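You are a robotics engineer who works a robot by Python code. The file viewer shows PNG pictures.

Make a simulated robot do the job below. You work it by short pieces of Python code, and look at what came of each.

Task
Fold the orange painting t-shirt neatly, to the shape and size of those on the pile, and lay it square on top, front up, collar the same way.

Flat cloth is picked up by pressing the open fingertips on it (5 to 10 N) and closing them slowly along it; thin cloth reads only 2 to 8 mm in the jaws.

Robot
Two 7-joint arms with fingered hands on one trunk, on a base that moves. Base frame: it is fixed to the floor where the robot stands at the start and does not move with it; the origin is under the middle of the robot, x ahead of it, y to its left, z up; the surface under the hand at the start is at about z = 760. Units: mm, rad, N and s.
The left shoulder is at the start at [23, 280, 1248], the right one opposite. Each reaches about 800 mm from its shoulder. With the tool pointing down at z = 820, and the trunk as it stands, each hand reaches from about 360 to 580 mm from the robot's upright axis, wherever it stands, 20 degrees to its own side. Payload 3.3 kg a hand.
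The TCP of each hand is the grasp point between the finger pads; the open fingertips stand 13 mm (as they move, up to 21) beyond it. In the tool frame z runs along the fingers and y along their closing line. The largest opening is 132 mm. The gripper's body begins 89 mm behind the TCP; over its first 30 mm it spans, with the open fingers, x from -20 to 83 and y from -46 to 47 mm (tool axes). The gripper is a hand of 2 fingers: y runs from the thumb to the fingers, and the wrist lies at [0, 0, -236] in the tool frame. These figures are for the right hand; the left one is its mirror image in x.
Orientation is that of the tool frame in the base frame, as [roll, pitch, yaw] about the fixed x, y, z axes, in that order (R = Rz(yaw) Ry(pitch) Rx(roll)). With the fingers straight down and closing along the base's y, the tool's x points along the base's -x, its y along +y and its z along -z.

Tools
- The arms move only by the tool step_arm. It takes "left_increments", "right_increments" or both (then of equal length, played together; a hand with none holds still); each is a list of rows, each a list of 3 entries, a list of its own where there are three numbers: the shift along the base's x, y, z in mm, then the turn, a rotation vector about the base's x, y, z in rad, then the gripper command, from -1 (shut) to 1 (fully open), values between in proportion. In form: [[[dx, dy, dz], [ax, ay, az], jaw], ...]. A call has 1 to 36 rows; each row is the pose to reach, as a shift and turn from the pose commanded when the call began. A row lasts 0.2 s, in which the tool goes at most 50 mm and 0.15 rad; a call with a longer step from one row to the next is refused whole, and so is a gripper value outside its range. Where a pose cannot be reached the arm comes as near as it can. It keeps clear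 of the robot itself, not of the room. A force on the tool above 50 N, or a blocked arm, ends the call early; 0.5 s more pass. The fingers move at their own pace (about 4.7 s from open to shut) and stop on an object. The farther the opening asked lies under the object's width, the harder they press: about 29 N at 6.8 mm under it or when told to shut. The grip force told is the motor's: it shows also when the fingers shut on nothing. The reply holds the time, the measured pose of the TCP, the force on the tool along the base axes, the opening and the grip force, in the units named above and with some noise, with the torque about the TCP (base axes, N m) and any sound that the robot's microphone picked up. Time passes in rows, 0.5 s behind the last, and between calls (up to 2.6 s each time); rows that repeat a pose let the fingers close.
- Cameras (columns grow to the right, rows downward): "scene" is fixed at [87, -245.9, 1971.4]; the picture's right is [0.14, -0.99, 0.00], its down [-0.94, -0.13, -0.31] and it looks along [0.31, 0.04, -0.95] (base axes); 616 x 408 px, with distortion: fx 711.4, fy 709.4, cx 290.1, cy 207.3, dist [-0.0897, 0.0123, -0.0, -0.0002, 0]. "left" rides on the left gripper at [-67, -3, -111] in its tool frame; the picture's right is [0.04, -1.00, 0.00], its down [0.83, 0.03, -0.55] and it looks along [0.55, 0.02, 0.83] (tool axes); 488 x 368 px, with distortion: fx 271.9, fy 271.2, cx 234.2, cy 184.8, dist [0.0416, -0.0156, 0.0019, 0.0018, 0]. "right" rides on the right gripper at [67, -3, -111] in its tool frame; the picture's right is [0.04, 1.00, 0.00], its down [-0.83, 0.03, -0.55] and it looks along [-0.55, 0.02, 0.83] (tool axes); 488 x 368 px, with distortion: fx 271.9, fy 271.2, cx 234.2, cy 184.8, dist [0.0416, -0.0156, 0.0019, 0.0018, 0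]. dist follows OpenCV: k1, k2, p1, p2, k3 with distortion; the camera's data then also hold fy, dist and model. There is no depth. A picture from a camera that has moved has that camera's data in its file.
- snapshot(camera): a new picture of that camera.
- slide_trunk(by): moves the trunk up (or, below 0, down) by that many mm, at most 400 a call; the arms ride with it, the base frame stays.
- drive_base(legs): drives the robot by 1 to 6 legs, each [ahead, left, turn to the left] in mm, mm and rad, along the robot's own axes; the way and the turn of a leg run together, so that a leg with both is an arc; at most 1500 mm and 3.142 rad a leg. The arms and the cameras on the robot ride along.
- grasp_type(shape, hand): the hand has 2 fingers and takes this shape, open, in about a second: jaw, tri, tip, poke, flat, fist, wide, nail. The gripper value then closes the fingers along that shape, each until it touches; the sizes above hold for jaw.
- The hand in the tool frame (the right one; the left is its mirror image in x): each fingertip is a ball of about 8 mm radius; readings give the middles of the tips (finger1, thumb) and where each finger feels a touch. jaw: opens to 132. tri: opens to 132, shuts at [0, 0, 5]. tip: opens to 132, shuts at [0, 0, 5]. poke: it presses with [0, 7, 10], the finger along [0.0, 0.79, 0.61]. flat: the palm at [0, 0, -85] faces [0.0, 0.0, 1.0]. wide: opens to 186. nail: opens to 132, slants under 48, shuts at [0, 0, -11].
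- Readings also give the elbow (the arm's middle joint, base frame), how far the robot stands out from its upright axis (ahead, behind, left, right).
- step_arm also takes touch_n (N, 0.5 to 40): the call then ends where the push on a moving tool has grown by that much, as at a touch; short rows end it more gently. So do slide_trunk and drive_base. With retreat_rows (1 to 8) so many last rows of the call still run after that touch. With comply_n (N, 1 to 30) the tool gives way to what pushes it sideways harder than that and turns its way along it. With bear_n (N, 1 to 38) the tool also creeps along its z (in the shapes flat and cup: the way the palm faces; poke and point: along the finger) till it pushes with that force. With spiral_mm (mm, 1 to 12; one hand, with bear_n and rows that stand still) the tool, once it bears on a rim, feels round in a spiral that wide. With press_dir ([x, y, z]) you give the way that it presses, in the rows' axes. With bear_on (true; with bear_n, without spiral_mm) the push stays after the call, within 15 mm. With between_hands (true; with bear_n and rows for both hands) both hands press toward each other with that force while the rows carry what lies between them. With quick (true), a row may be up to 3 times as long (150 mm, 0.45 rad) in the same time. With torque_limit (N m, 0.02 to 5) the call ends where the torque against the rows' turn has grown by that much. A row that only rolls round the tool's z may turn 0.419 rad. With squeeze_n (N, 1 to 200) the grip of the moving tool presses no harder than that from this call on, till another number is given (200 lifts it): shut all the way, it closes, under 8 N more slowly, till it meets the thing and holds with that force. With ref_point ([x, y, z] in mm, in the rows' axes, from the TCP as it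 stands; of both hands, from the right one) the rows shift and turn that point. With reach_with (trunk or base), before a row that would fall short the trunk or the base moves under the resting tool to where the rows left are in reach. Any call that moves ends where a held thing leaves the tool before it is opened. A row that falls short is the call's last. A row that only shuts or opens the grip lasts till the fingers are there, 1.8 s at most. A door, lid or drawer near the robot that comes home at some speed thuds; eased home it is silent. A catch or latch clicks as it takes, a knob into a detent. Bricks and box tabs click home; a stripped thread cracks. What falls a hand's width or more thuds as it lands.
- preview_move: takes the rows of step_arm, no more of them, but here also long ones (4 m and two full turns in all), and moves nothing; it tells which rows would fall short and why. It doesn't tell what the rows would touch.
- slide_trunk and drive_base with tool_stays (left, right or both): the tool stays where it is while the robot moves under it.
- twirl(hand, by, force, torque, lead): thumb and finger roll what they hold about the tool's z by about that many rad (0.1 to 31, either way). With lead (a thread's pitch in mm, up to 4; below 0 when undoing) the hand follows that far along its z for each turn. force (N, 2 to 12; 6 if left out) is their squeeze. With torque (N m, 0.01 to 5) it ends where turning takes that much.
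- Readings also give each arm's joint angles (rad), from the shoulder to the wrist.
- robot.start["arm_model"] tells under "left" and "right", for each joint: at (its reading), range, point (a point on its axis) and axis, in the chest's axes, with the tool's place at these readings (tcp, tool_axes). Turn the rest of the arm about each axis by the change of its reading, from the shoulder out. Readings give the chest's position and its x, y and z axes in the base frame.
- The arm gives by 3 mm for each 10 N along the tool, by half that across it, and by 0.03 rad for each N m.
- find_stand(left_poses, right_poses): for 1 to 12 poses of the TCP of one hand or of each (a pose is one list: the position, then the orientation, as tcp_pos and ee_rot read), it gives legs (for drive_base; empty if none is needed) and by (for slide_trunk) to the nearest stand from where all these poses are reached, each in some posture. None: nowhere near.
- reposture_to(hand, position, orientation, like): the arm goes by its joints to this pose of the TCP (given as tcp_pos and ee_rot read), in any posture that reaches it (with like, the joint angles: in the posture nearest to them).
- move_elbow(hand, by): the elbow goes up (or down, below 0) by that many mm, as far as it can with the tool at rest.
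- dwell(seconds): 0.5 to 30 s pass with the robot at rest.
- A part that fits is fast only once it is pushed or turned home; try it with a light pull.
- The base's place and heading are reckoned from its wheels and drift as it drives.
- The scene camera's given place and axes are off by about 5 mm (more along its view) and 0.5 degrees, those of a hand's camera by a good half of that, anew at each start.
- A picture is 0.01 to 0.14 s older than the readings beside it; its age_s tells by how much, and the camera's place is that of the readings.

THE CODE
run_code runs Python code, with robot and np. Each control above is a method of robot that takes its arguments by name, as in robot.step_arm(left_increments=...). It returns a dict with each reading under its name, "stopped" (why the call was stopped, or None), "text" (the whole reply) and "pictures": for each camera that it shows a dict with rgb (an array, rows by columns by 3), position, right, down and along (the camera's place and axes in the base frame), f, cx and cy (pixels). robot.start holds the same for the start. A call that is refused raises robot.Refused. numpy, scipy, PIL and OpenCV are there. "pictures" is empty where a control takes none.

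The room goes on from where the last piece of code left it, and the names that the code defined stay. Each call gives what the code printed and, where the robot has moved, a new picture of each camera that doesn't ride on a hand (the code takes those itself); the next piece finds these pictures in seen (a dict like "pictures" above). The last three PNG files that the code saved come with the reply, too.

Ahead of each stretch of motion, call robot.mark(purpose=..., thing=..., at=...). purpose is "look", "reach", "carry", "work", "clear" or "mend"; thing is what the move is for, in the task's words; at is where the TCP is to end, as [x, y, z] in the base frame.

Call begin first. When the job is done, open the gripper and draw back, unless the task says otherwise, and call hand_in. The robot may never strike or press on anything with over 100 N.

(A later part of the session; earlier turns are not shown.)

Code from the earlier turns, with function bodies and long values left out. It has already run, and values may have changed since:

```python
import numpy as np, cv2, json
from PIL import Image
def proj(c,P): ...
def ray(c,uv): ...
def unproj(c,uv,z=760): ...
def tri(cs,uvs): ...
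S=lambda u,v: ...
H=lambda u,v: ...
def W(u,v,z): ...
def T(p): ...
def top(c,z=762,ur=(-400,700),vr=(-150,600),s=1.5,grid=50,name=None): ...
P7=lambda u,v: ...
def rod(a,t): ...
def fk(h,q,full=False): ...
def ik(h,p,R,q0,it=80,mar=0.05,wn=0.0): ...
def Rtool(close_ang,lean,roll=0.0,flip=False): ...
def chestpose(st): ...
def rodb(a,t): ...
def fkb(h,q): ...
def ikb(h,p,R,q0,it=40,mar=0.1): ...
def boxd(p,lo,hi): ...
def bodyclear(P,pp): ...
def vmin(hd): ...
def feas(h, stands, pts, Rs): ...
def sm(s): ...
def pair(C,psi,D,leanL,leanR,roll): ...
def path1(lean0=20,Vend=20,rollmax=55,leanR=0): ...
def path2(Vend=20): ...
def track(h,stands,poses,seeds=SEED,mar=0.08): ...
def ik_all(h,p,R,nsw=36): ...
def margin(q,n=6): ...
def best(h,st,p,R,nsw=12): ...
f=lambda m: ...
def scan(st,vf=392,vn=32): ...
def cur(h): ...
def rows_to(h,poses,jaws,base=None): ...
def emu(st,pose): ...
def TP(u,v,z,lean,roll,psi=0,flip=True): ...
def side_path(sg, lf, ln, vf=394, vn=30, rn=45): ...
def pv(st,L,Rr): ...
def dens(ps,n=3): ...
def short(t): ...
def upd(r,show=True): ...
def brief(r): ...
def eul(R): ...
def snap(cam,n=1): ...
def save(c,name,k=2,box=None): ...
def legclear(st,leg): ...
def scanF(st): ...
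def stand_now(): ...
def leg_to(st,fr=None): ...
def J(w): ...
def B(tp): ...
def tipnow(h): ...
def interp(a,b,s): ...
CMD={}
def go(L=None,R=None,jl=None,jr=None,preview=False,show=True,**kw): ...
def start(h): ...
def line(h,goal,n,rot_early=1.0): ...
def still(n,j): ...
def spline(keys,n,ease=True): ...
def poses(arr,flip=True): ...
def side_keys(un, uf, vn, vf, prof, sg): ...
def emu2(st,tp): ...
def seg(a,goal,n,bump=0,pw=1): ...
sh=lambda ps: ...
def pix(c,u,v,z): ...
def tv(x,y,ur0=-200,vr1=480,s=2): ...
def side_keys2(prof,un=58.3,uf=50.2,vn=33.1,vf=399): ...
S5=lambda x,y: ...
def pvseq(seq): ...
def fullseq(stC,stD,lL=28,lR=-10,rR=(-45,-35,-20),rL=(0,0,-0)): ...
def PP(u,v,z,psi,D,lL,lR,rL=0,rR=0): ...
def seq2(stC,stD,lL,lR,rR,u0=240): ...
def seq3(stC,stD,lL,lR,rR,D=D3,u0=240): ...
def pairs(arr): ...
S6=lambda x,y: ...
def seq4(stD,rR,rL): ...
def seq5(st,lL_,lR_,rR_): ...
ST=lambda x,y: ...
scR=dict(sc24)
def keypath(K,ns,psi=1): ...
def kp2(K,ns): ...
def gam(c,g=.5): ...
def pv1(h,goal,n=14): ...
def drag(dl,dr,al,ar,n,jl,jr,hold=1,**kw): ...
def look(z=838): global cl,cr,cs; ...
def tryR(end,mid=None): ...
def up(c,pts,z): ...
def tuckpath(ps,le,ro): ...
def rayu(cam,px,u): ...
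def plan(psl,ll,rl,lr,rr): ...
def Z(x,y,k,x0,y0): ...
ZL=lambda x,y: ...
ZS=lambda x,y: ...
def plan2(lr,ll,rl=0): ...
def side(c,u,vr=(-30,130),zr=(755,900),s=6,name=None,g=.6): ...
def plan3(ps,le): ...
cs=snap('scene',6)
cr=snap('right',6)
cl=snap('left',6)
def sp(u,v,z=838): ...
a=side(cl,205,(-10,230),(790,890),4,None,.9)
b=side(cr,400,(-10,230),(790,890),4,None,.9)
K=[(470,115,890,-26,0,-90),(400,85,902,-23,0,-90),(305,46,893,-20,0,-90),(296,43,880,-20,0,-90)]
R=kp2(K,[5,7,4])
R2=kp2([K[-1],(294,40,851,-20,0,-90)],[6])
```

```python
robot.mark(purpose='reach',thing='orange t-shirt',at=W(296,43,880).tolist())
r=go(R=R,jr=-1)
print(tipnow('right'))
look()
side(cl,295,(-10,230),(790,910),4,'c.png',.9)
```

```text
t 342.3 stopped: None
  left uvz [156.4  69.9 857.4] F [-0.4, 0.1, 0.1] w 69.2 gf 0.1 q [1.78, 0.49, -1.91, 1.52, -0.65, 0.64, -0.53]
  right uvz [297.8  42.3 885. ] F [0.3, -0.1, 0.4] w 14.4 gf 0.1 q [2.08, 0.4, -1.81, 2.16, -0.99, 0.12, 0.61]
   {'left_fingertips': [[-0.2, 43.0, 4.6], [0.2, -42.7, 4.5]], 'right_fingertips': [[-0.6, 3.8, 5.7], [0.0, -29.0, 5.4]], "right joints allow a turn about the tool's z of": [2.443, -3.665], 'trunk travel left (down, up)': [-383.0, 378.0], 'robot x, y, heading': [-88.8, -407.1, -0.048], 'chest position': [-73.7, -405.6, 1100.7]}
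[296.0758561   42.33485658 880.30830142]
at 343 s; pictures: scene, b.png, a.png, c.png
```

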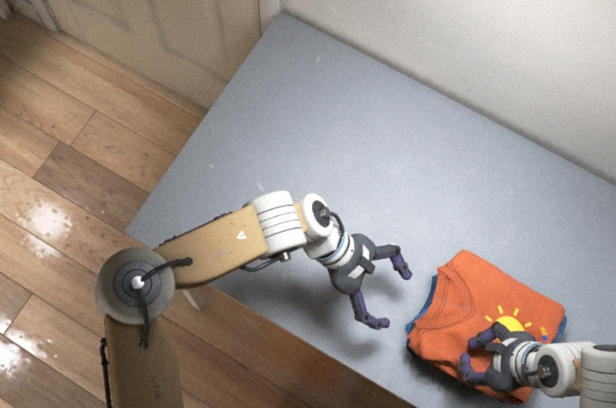

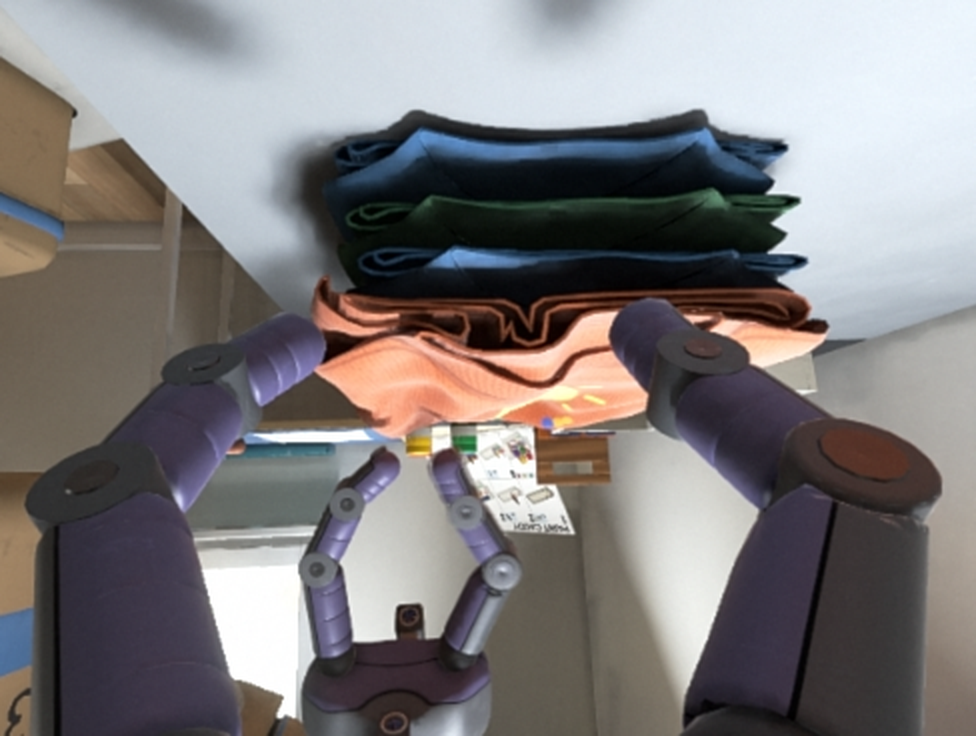

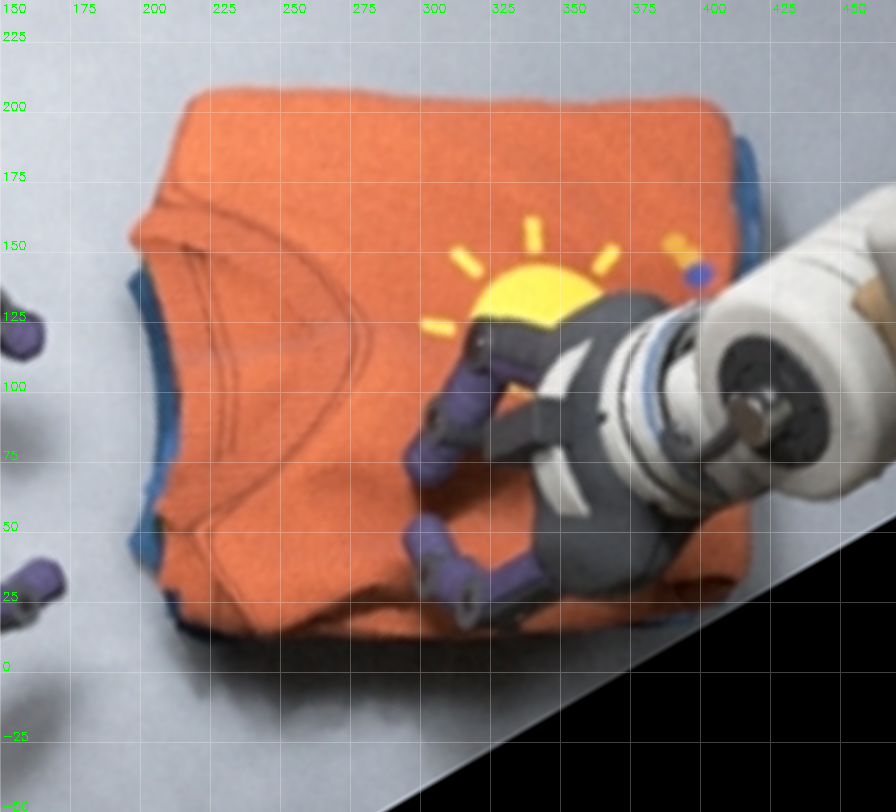

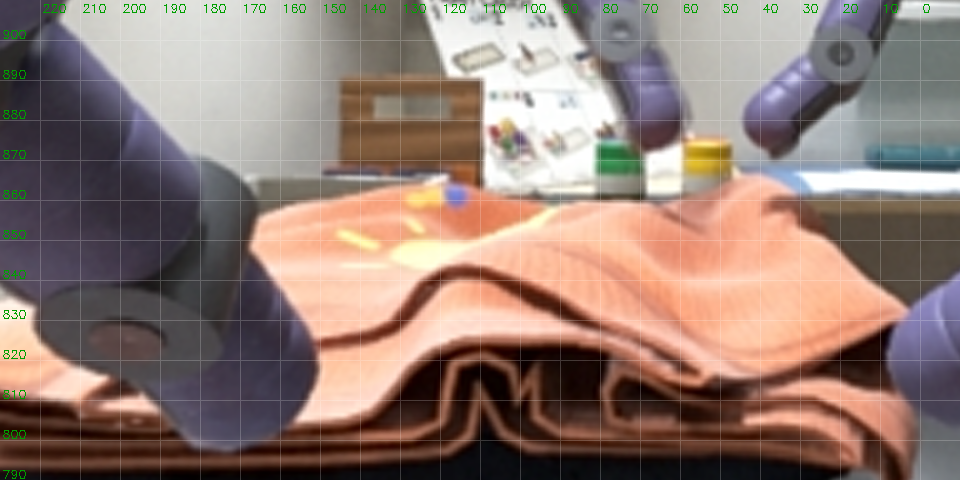

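```python
robot.mark(purpose='work',thing='orange t-shirt',at=W(293,42,851).tolist())
R=kp2([(296,43,880,-20,0,-90),(295,45,876,-20,0,-90),(293,42,851,-20,0,-90)],[4,7])
r=go(R=R,jr=-1,touch_n=2.5)
print(tipnow('right'))
look()
side(cl,295,(-10,230),(790,910),4,'c.png',.9)
```

```text
t 345.4 stopped: None
  left uvz [156.4  69.9 857.3] F [-0.4, 0.2, 0.1] w 69.2 gf 0.0 q [1.78, 0.49, -1.91, 1.53, -0.65, 0.64, -0.53]
  right uvz [294.6  41.8 856.3] F [0.1, -0.2, 0.8] w 0.0 gf 29.2 q [2.01, 0.37, -1.85, 2.15, -0.97, 0.03, 0.58]
   {'left_fingertips': [[-0.2, 43.0, 4.6], [0.2, -42.7, 4.5]], 'right_fingertips': [[0.0, 2.0, 5.5], [0.0, -7.2, 3.4]], "right joints allow a turn about the tool's z of": [2.443, -3.665], 'trunk travel left (down, up)': [-383.0, 378.0], 'robot x, y, heading': [-88.8, -407.1, -0.048], 'chest position': [-73.6, -405.6, 1100.7]}
[292.91826869  41.86544066 851.60485366]
at 345 s; pictures: scene, b.png, a.png, c.png
```

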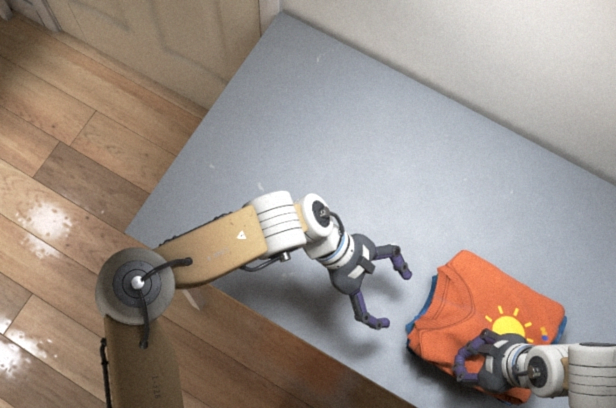

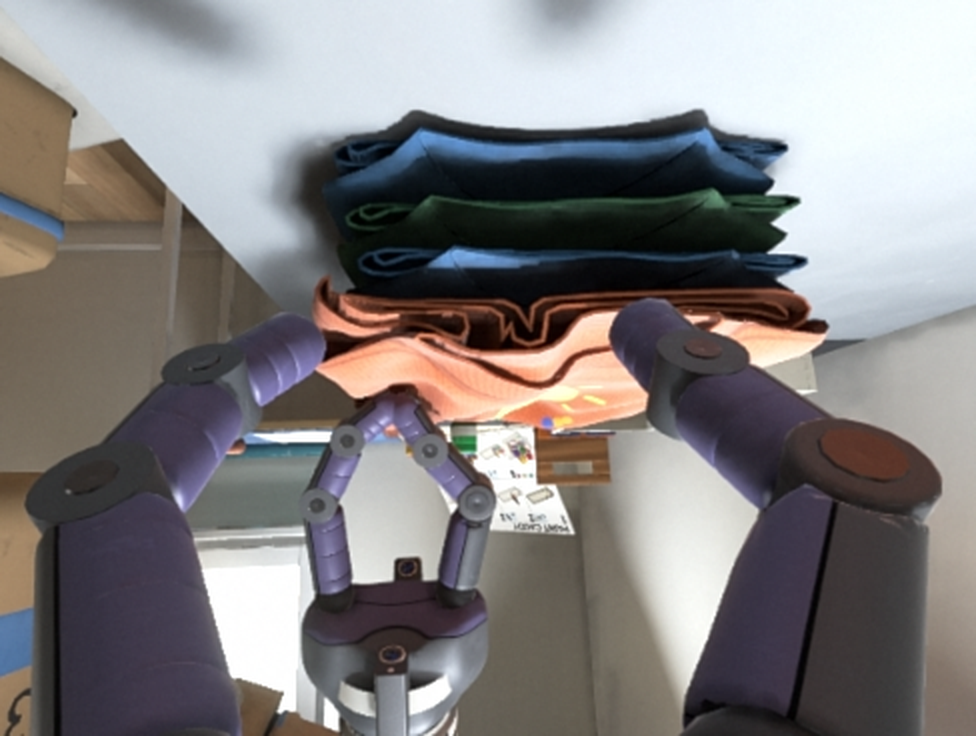

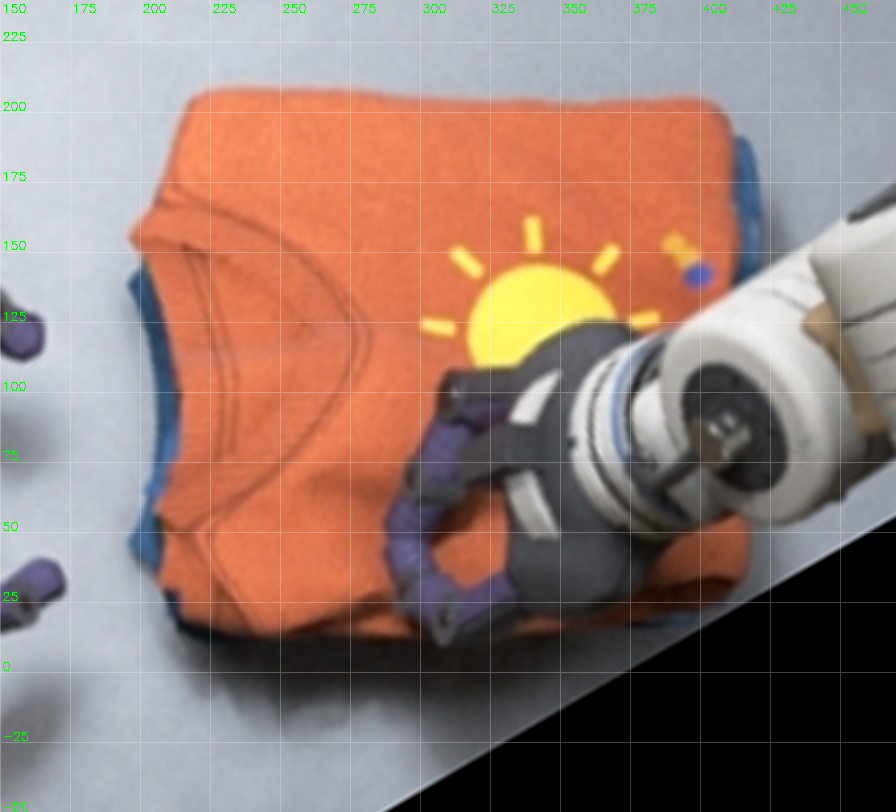

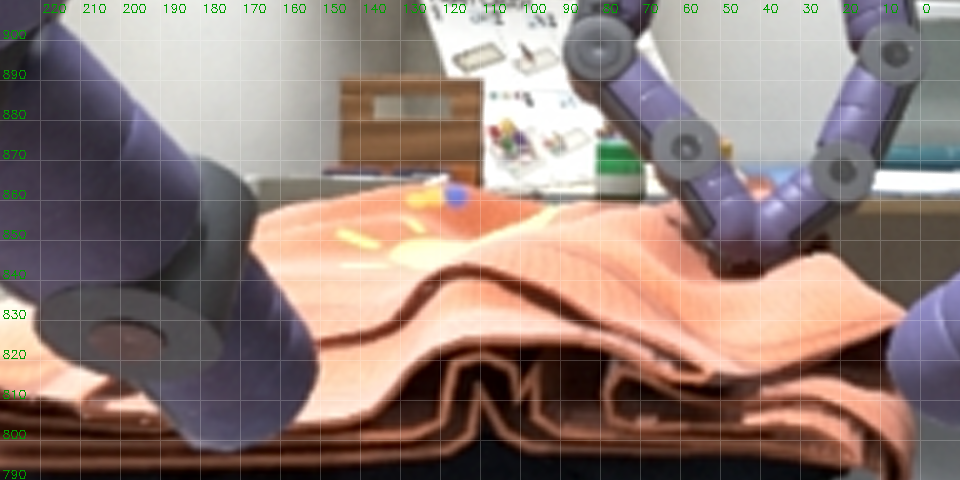

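```python
robot.mark(purpose='work',thing='orange t-shirt',at=W(360,50,885).tolist())
R=kp2([(293,42,851,-20,0,-90),(293,40,846.5,-20,0,-90)],[3])
R+=kp2([(293,40,846.5,-20,0,-90),(296,40,868,-20,0,-90),(320,44,886,-20,0,-90),(360,50,885,-20,0,-90)],[4,3,4])
r=go(R=R,jr=-1)
print(tipnow('right'))
look()
side(cl,295,(-10,230),(790,910),4,'c.png',.9)
```

```text
t 348.6 stopped: None
  left uvz [156.8  70.  857.4] F [-0.4, 0.2, 0.2] w 69.2 gf 0.1 q [1.77, 0.49, -1.91, 1.52, -0.65, 0.64, -0.54]
  right uvz [362.1  49.5 890.3] F [0.1, -0.4, 0.5] w 0.9 gf 0.0 q [2.13, 0.63, -1.83, 2.32, -1.01, 0.14, 0.54]
   {'left_fingertips': [[-0.2, 43.0, 4.6], [0.2, -42.7, 4.5]], 'right_fingertips': [[-0.4, 6.9, 6.0], [-1.0, -10.6, 4.4]], "right joints allow a turn about the tool's z of": [2.443, -3.491], 'trunk travel left (down, up)': [-383.0, 378.0], 'robot x, y, heading': [-88.8, -407.1, -0.048], 'chest position': [-74.0, -406.1, 1101.8]}
[360.34450655  49.50669669 885.61003234]
at 349 s; pictures: scene, b.png, a.png, c.png
```

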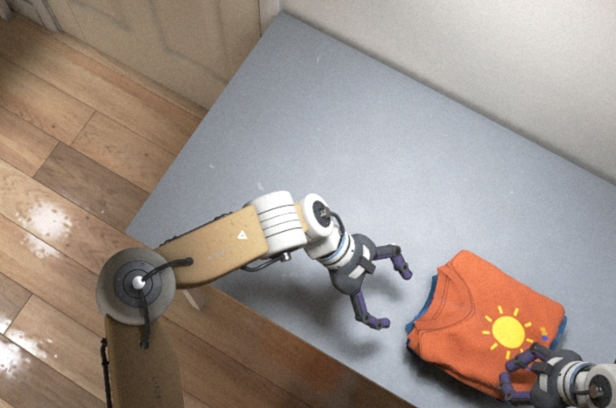

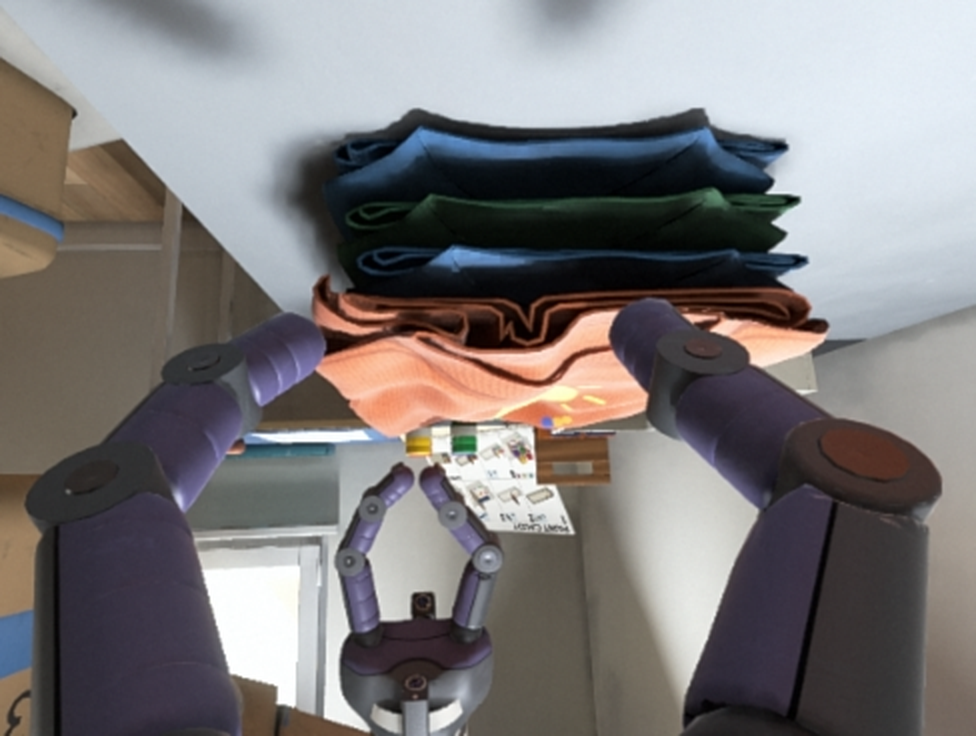

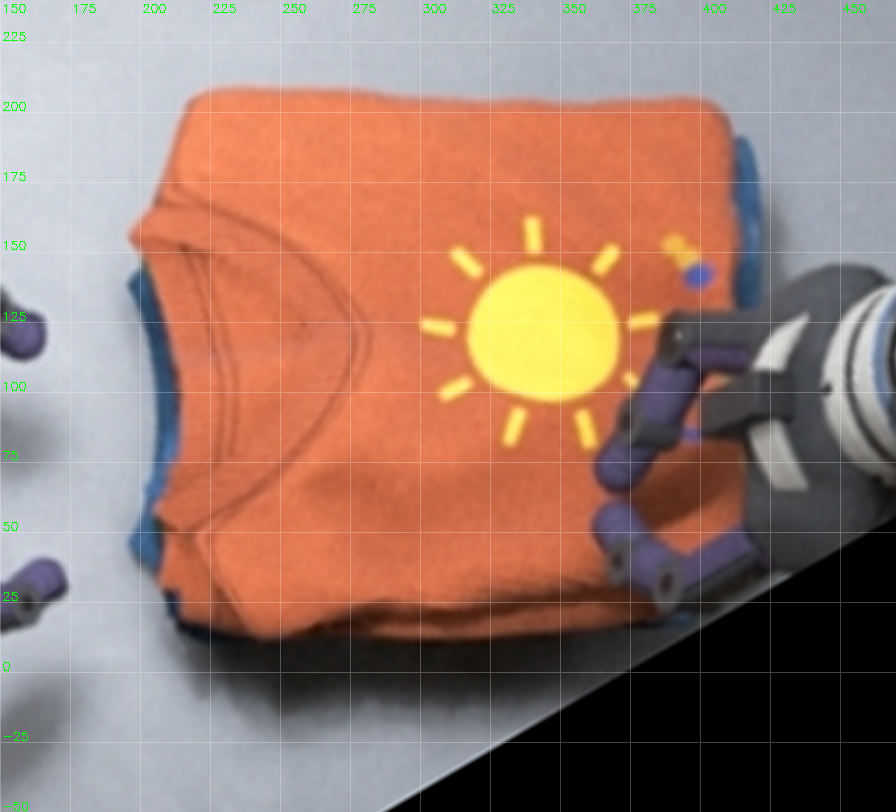

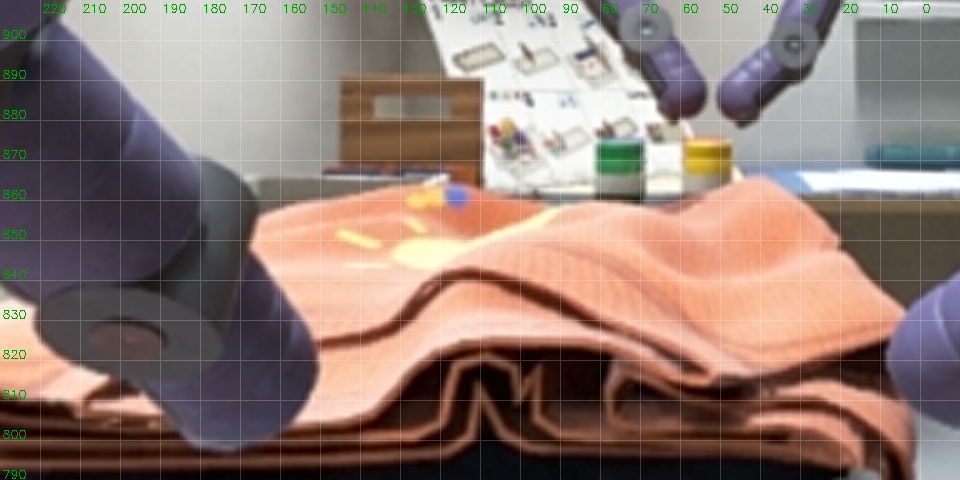

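```python
robot.mark(purpose='work',thing='orange t-shirt',at=W(392,130,880).tolist())
R=kp2([(360,50,885,-20,0,-90),(352,42,866,-20,0,-90),(350,39,846.5,-20,0,-90)],[4,6])
R+=kp2([(350,39,846.5,-20,0,-90),(352,40,868,-20,0,-90),(366,70,886,-20,0,-90),(392,136,878,-20,0,-90)],[4,3,5])
print(go(R=R,jr=-1,preview=True))
r=go(R=R,jr=-1)
print(tipnow('right'))
look()
side(cl,360,(-10,230),(790,910),4,'c.png',.9)
```

```text
every row is in reach
t 354.2 stopped: None
  left uvz [156.9  70.1 857.4] F [-0.5, 0.1, 0.1] w 69.2 gf 0.1 q [1.78, 0.49, -1.91, 1.52, -0.65, 0.64, -0.53]
  right uvz [392.8 135.5 882.8] F [0.3, -0.3, 0.5] w 1.7 gf 3.2 q [2.09, 0.75, -1.92, 2.03, -1.04, 0.25, 0.13]
   {'left_fingertips': [[-0.2, 43.0, 4.6], [0.2, -42.7, 4.5]], 'right_fingertips': [[0.5, 4.7, 4.5], [-0.7, -8.2, 2.7]], "right joints allow a turn about the tool's z of": [2.967, -3.142], 'trunk travel left (down, up)': [-383.0, 378.0], 'robot x, y, heading': [-88.8, -407.1, -0.048], 'chest position': [-73.7, -406.2, 1100.9]}
[391.09044815 135.55436794 878.10830142]
at 354 s; pictures: scene, b.png, a.png, c.png
```

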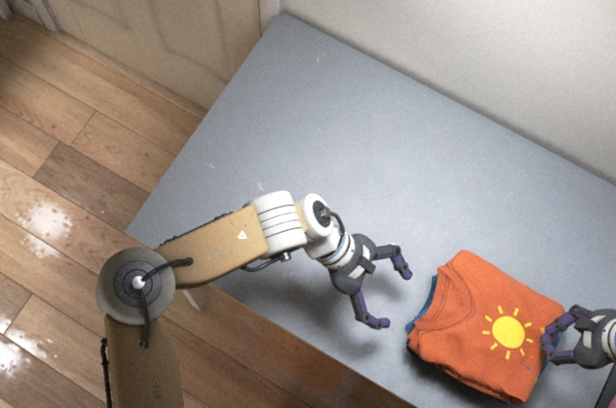

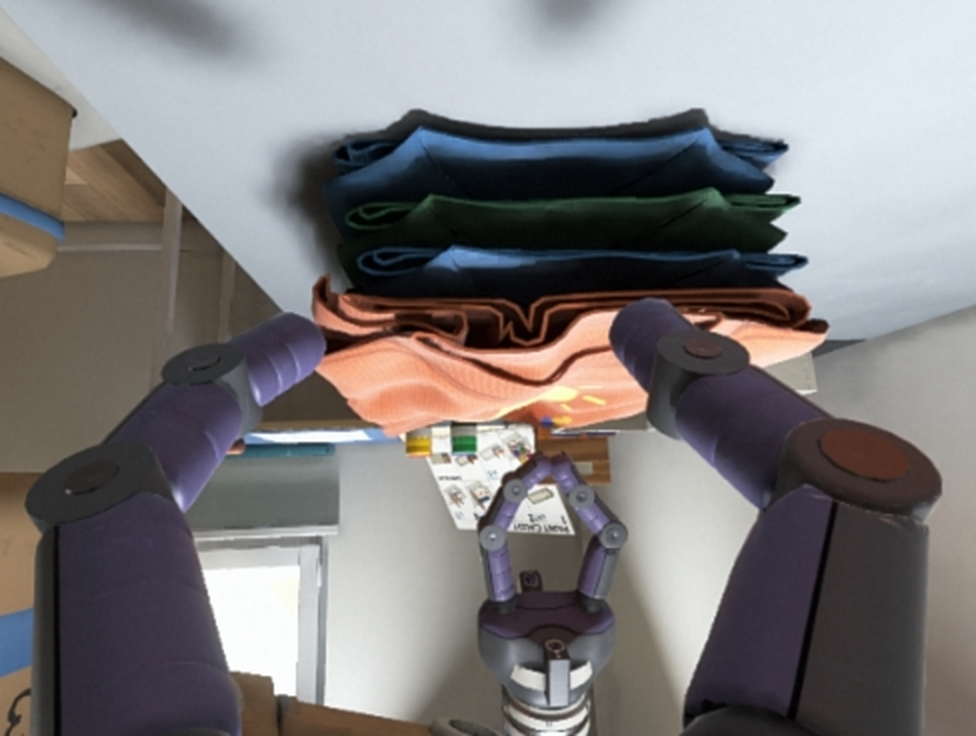

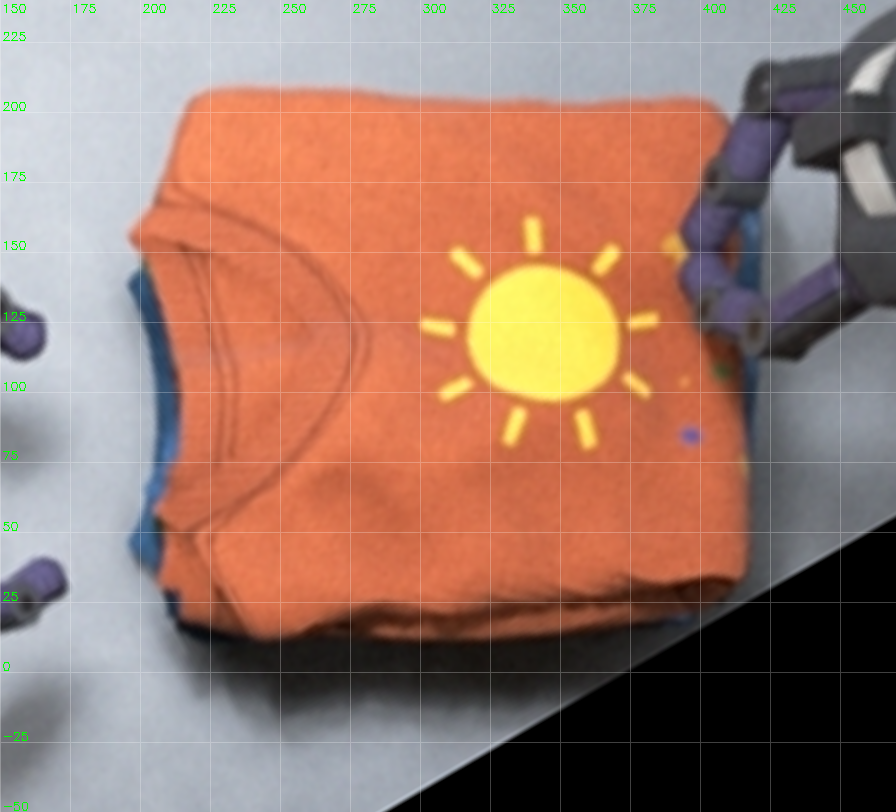

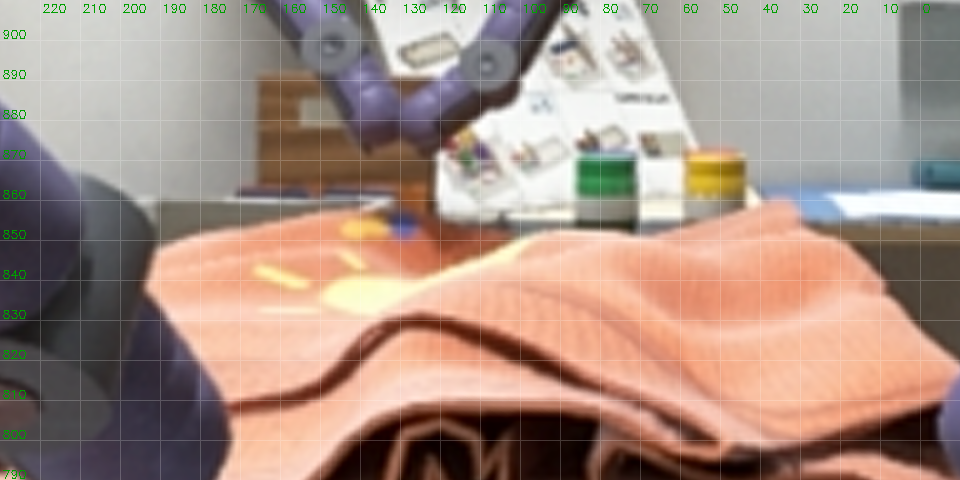

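```python
robot.mark(purpose='work',thing='orange t-shirt',at=W(397,139,844).tolist())
R=kp2([(392,136,878,-20,0,-90),(393,139,860,-20,0,-90),(397,139,844,-20,0,-90)],[3,5])
R+=kp2([(397,139,844,-20,0,-90),(400,139,870,-20,0,-90)],[4])
r=go(R=R,jr=-1)
look()
side(cl,390,(-10,230),(790,910),4,'c.png',.9)
```

```text
t 357.1 stopped: None
  left uvz [157.   70.1 857.4] F [-0.5, 0.1, 0.1] w 69.2 gf 0.1 q [1.77, 0.49, -1.91, 1.52, -0.65, 0.64, -0.54]
  right uvz [400.8 138.7 875.1] F [0.2, -0.3, 0.5] w 0.0 gf 20.4 q [2.08, 0.78, -1.94, 2.03, -1.02, 0.24, 0.1]
   {'left_fingertips': [[-0.2, 43.0, 4.6], [0.2, -42.7, 4.5]], 'right_fingertips': [[-0.1, 3.1, 5.3], [0.7, -6.3, 3.3]], "right joints allow a turn about the tool's z of": [2.967, -3.142], 'trunk travel left (down, up)': [-383.0, 378.0], 'robot x, y, heading': [-88.8, -407.1, -0.048], 'chest position': [-73.8, -406.3, 1101.2]}
at 357 s; pictures: scene, b.png, a.png, c.png
```

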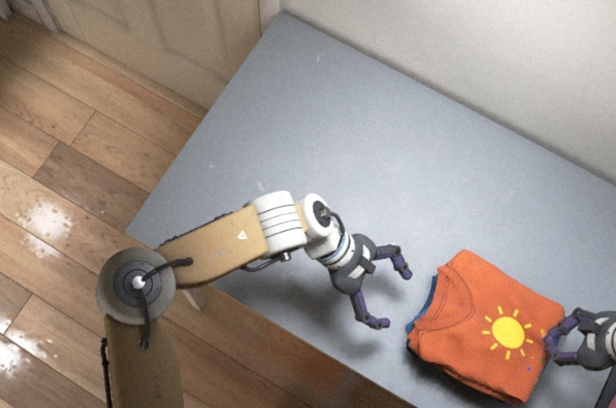

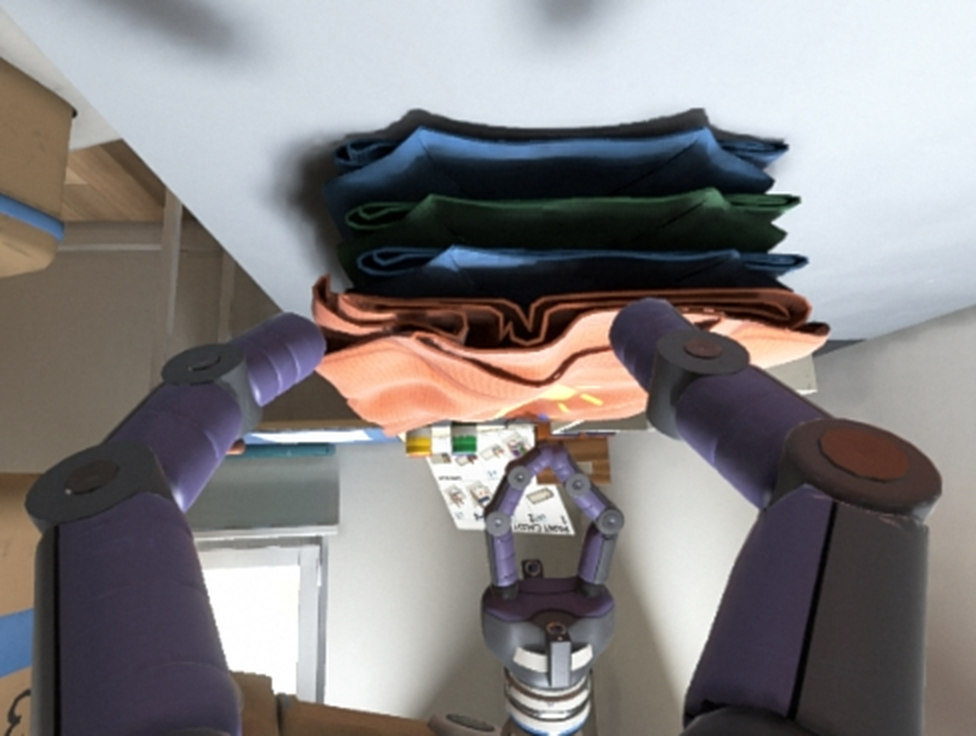

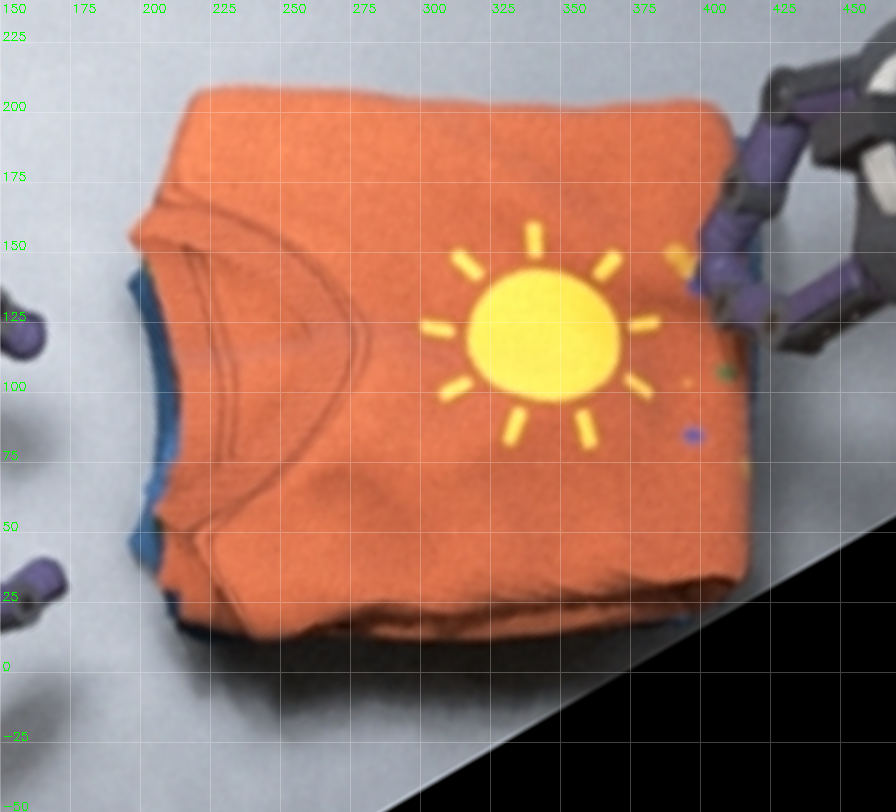

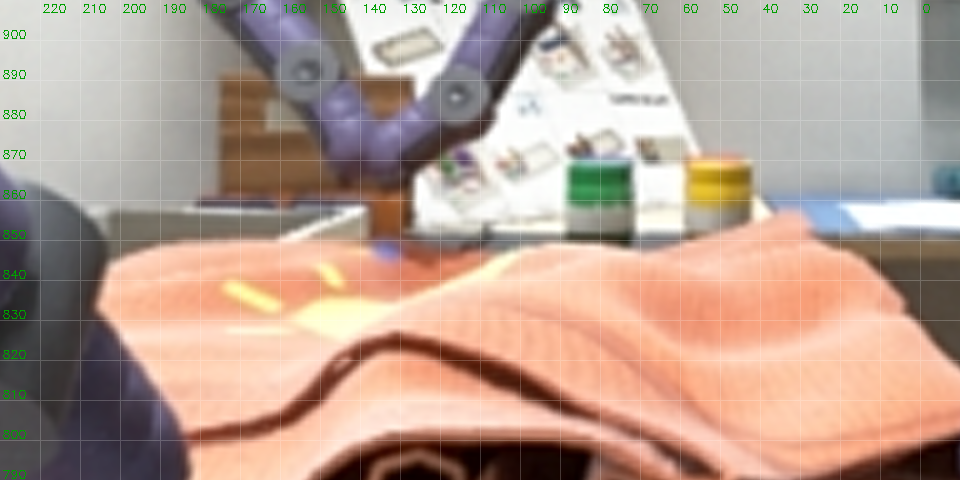

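```python
robot.mark(purpose='work',thing='orange t-shirt',at=W(236,98,846).tolist())
R=kp2([(400,139,870,-20,0,-90),(350,110,882,-20,0,-90),(302,90,872,-20,0,-90),(298,88,846.5,-20,0,-90)],[3,4,6])
R+=kp2([(298,88,846.5,-20,0,-90),(294,89,870,-20,0,-90),(265,94,880,-20,0,-90),(238,98,870,-20,0,-90),(236,98,846,-20,0,-90)],[3,3,3,6])
print(go(R=R,jr=-1,preview=True))
r=go(R=R,jr=-1)
look()
side(cl,225,(-10,230),(790,910),4,'c.png',.9)
```

```text
every row is in reach
t 364.0 stopped: None
  left uvz [156.3  69.8 857.3] F [-0.5, 0.1, 0.1] w 69.2 gf 0.2 q [1.77, 0.49, -1.91, 1.53, -0.65, 0.64, -0.54]
  right uvz [237.4  97.6 851.1] F [0.4, -0.3, 0.7] w 0.0 gf 28.8 q [1.96, 0.22, -1.89, 1.74, -0.94, 0.15, 0.37]
   {'left_fingertips': [[-0.2, 43.0, 4.6], [0.2, -42.7, 4.5]], 'right_fingertips': [[0.6, 4.1, 4.7], [-0.3, -5.4, 3.0]], "right joints allow a turn about the tool's z of": [2.793, -3.665], 'trunk travel left (down, up)': [-383.0, 378.0], 'robot x, y, heading': [-88.8, -407.1, -0.048], 'chest position': [-73.4, -405.3, 1101.7]}
at 364 s; pictures: scene, b.png, a.png, c.png
```

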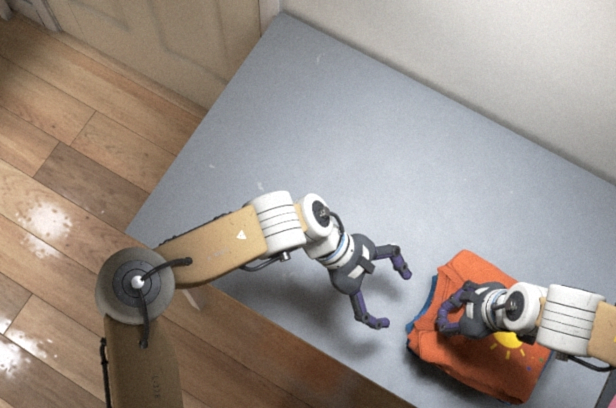

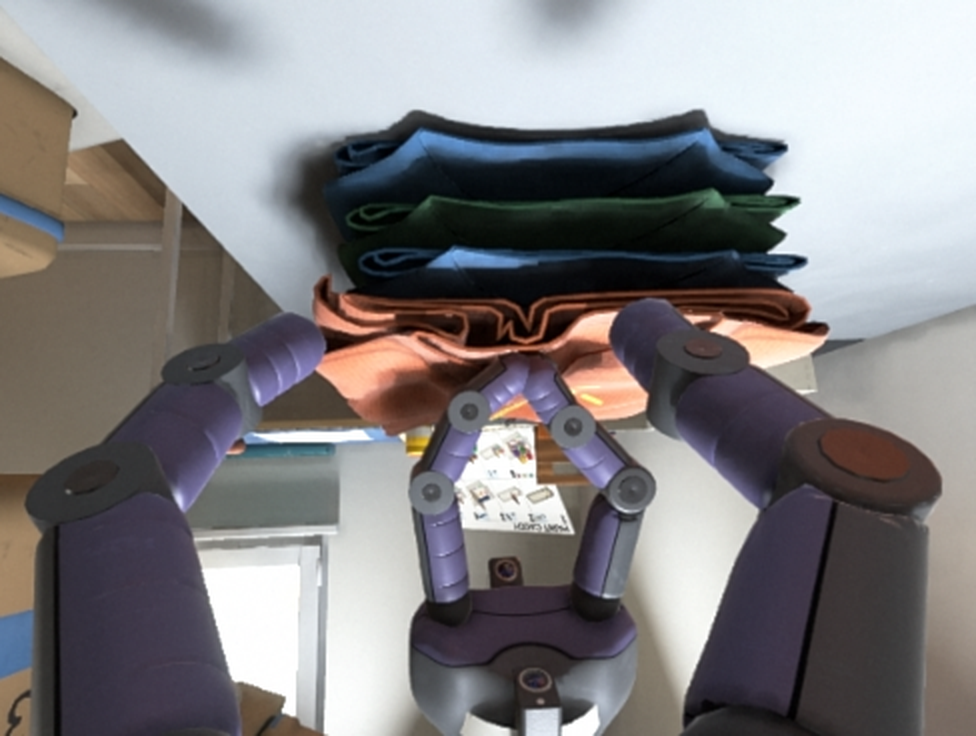

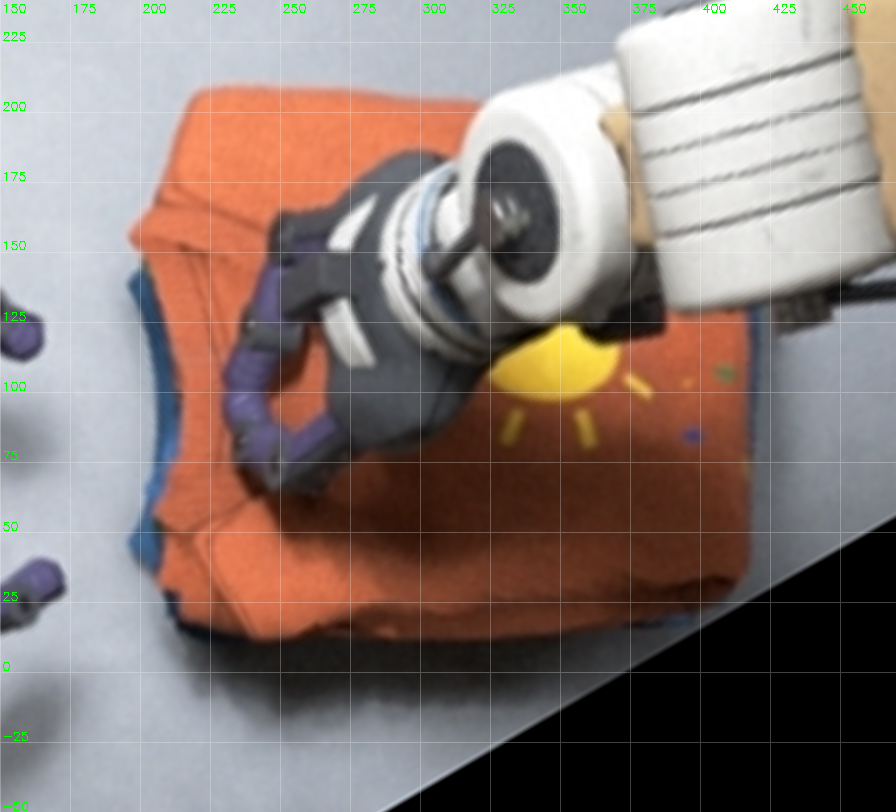

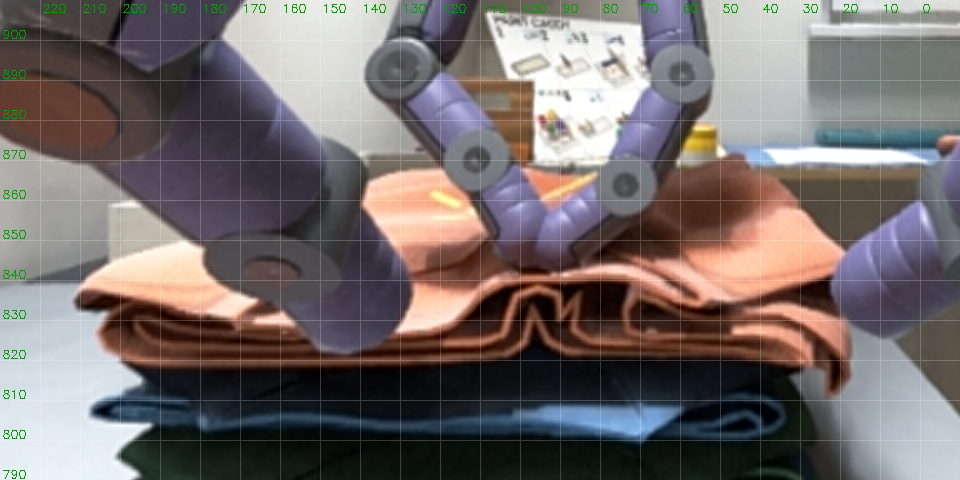

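```python
robot.mark(purpose='clear',thing='orange t-shirt',at=W(485,90,965).tolist())
R=kp2([(236,98,846,-20,0,-90),(239,98,878,-20,0,-90),(300,96,925,-21,0,-90),(485,90,965,-26,0,-90)],[4,5,12])
L=kp2([(161,70,854,45,0,-85),(145,68,872,44,0,-85),(70,55,950,35,0,-85)],[6,15])
jr=[-1]*4+[1]*17
jl=[J(69)]*4+[1]*17
print(go(L=L,R=R,jl=jl,jr=jr,preview=True))
```

```text
every row is in reach
at 364 s; pictures: scene
```

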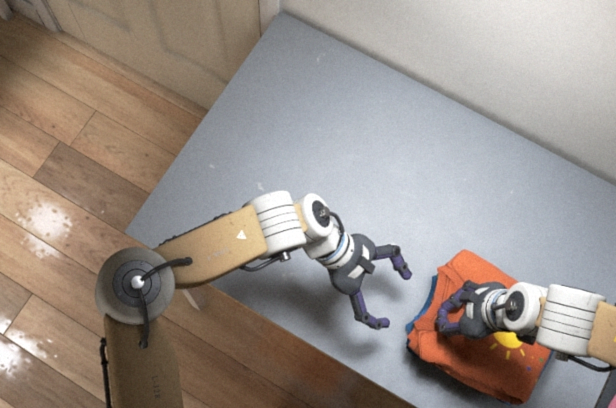

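```python
r=go(L=L,R=R,jl=jl,jr=jr)
look()
print(r['text'][:600])
```

```text
t 369.4 stopped: None
  left uvz [ 66.9  54.7 953.5] F [-0.5, 0.1, 0.1] w 132.0 gf 0.0 q [2.13, 0.55, -2.01, 1.48, -0.92, 0.88, -0.64]
  right uvz [486.6  89.9 970.3] F [0.3, 0.0, 0.2] w 132.0 gf 0.0 q [2.39, 1.19, -1.79, 2.3, -1.24, 0.54, 0.09]
   {'left_fingertips': [[0.5, 73.9, 6.1], [0.1, -75.4, 5.0]], 'right_fingertips': [[-0.2, 74.4, 5.3], [-0.3, -75.2, 4.1]], "left joints allow a turn about the tool's z of": [2.618, -3.84], "right joints allow a turn about the tool's z of": [2.793, -2.967], 'trunk travel left (down, up)': [-383.0, 378.0], 'robot x, y, heading': [-88.8, -407.1, -0.048], 'chest position': [-74.4, -406.5, 1100.9]}
time: 369.4
left_tcp_pos: [351.1, -285.5, 953.5]
left_ee_rot: [-3.14, -0.606, -1.888]
left_force: [-0.5, 0.1, 0.1]
left_ft_torque: [-0.01, -0.08, 0.04]
left_grip_width: 132.0
left_finger_force: 0.0
left_shape: jaw
left_fingertips: [[0.5, 73.9, 6.1], [0.1, -75.4, 5.0]]
left_joint angles: [2.128, 0.546, -2.007, 1.477, -0.92, 0.878, -0.637]
left_elbow: [198.0, -10.0, 1215.0]
right_tcp_pos: [220.2, -685.8, 970.3]
right_ee_rot: [-3.14, 0.455, -1.977]
right_force: [0.3, 0.0, 0.2]
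right_ft_torque: [-0.01, 0.03, -0.01]
right_grip_width: 132.0
right_finger_force: 0.0
right_shape: jaw
right_fingertips:
at 369 s; pictures: scene, b.png, c.png, a.png
```

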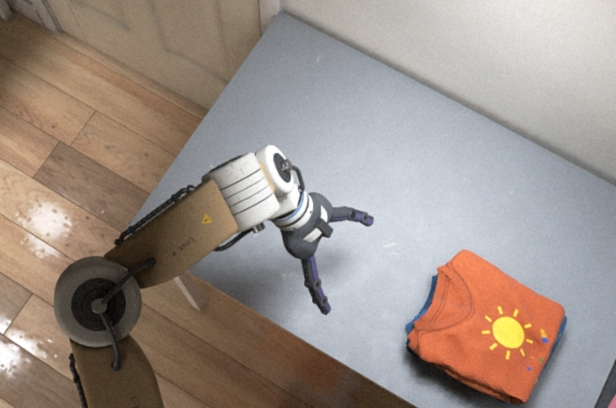

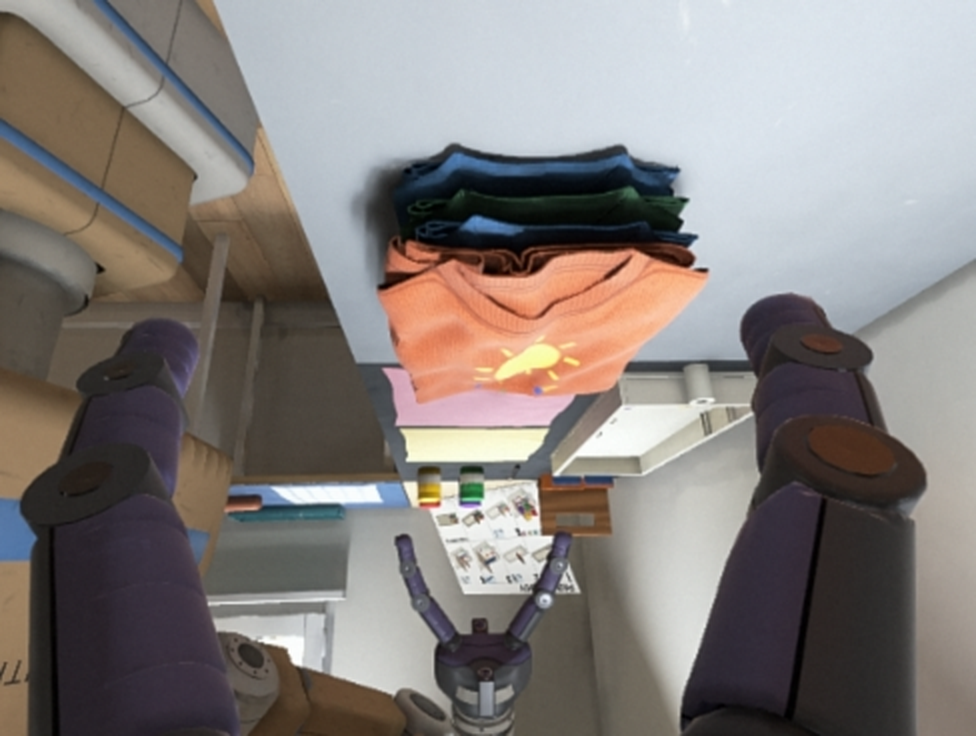

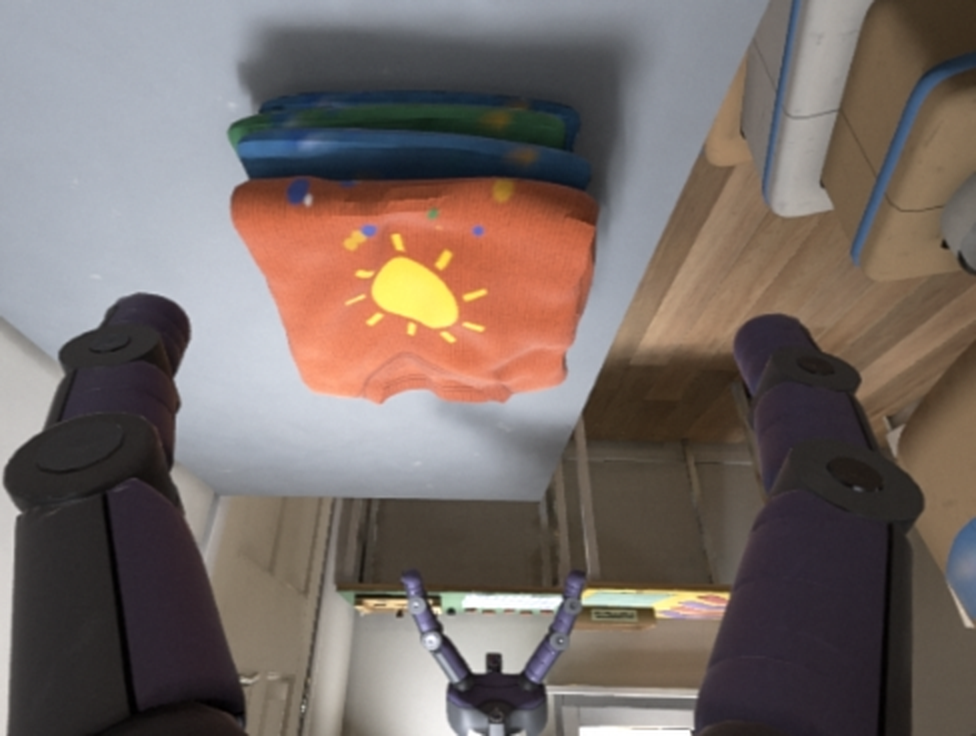

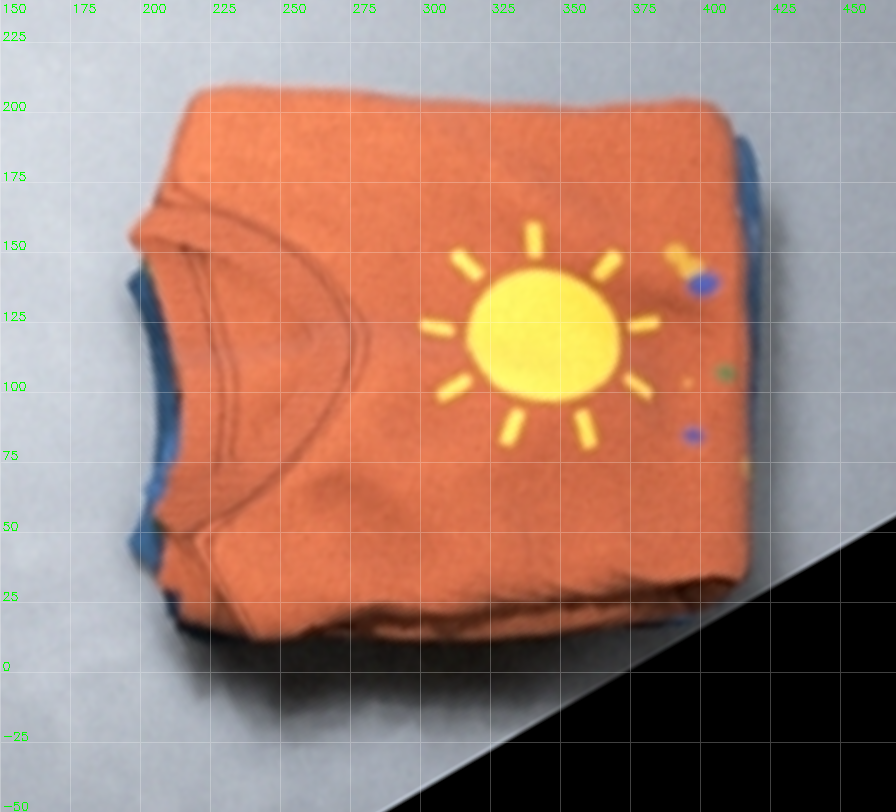

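Request:
hand_in()

```text
Handed in.
```

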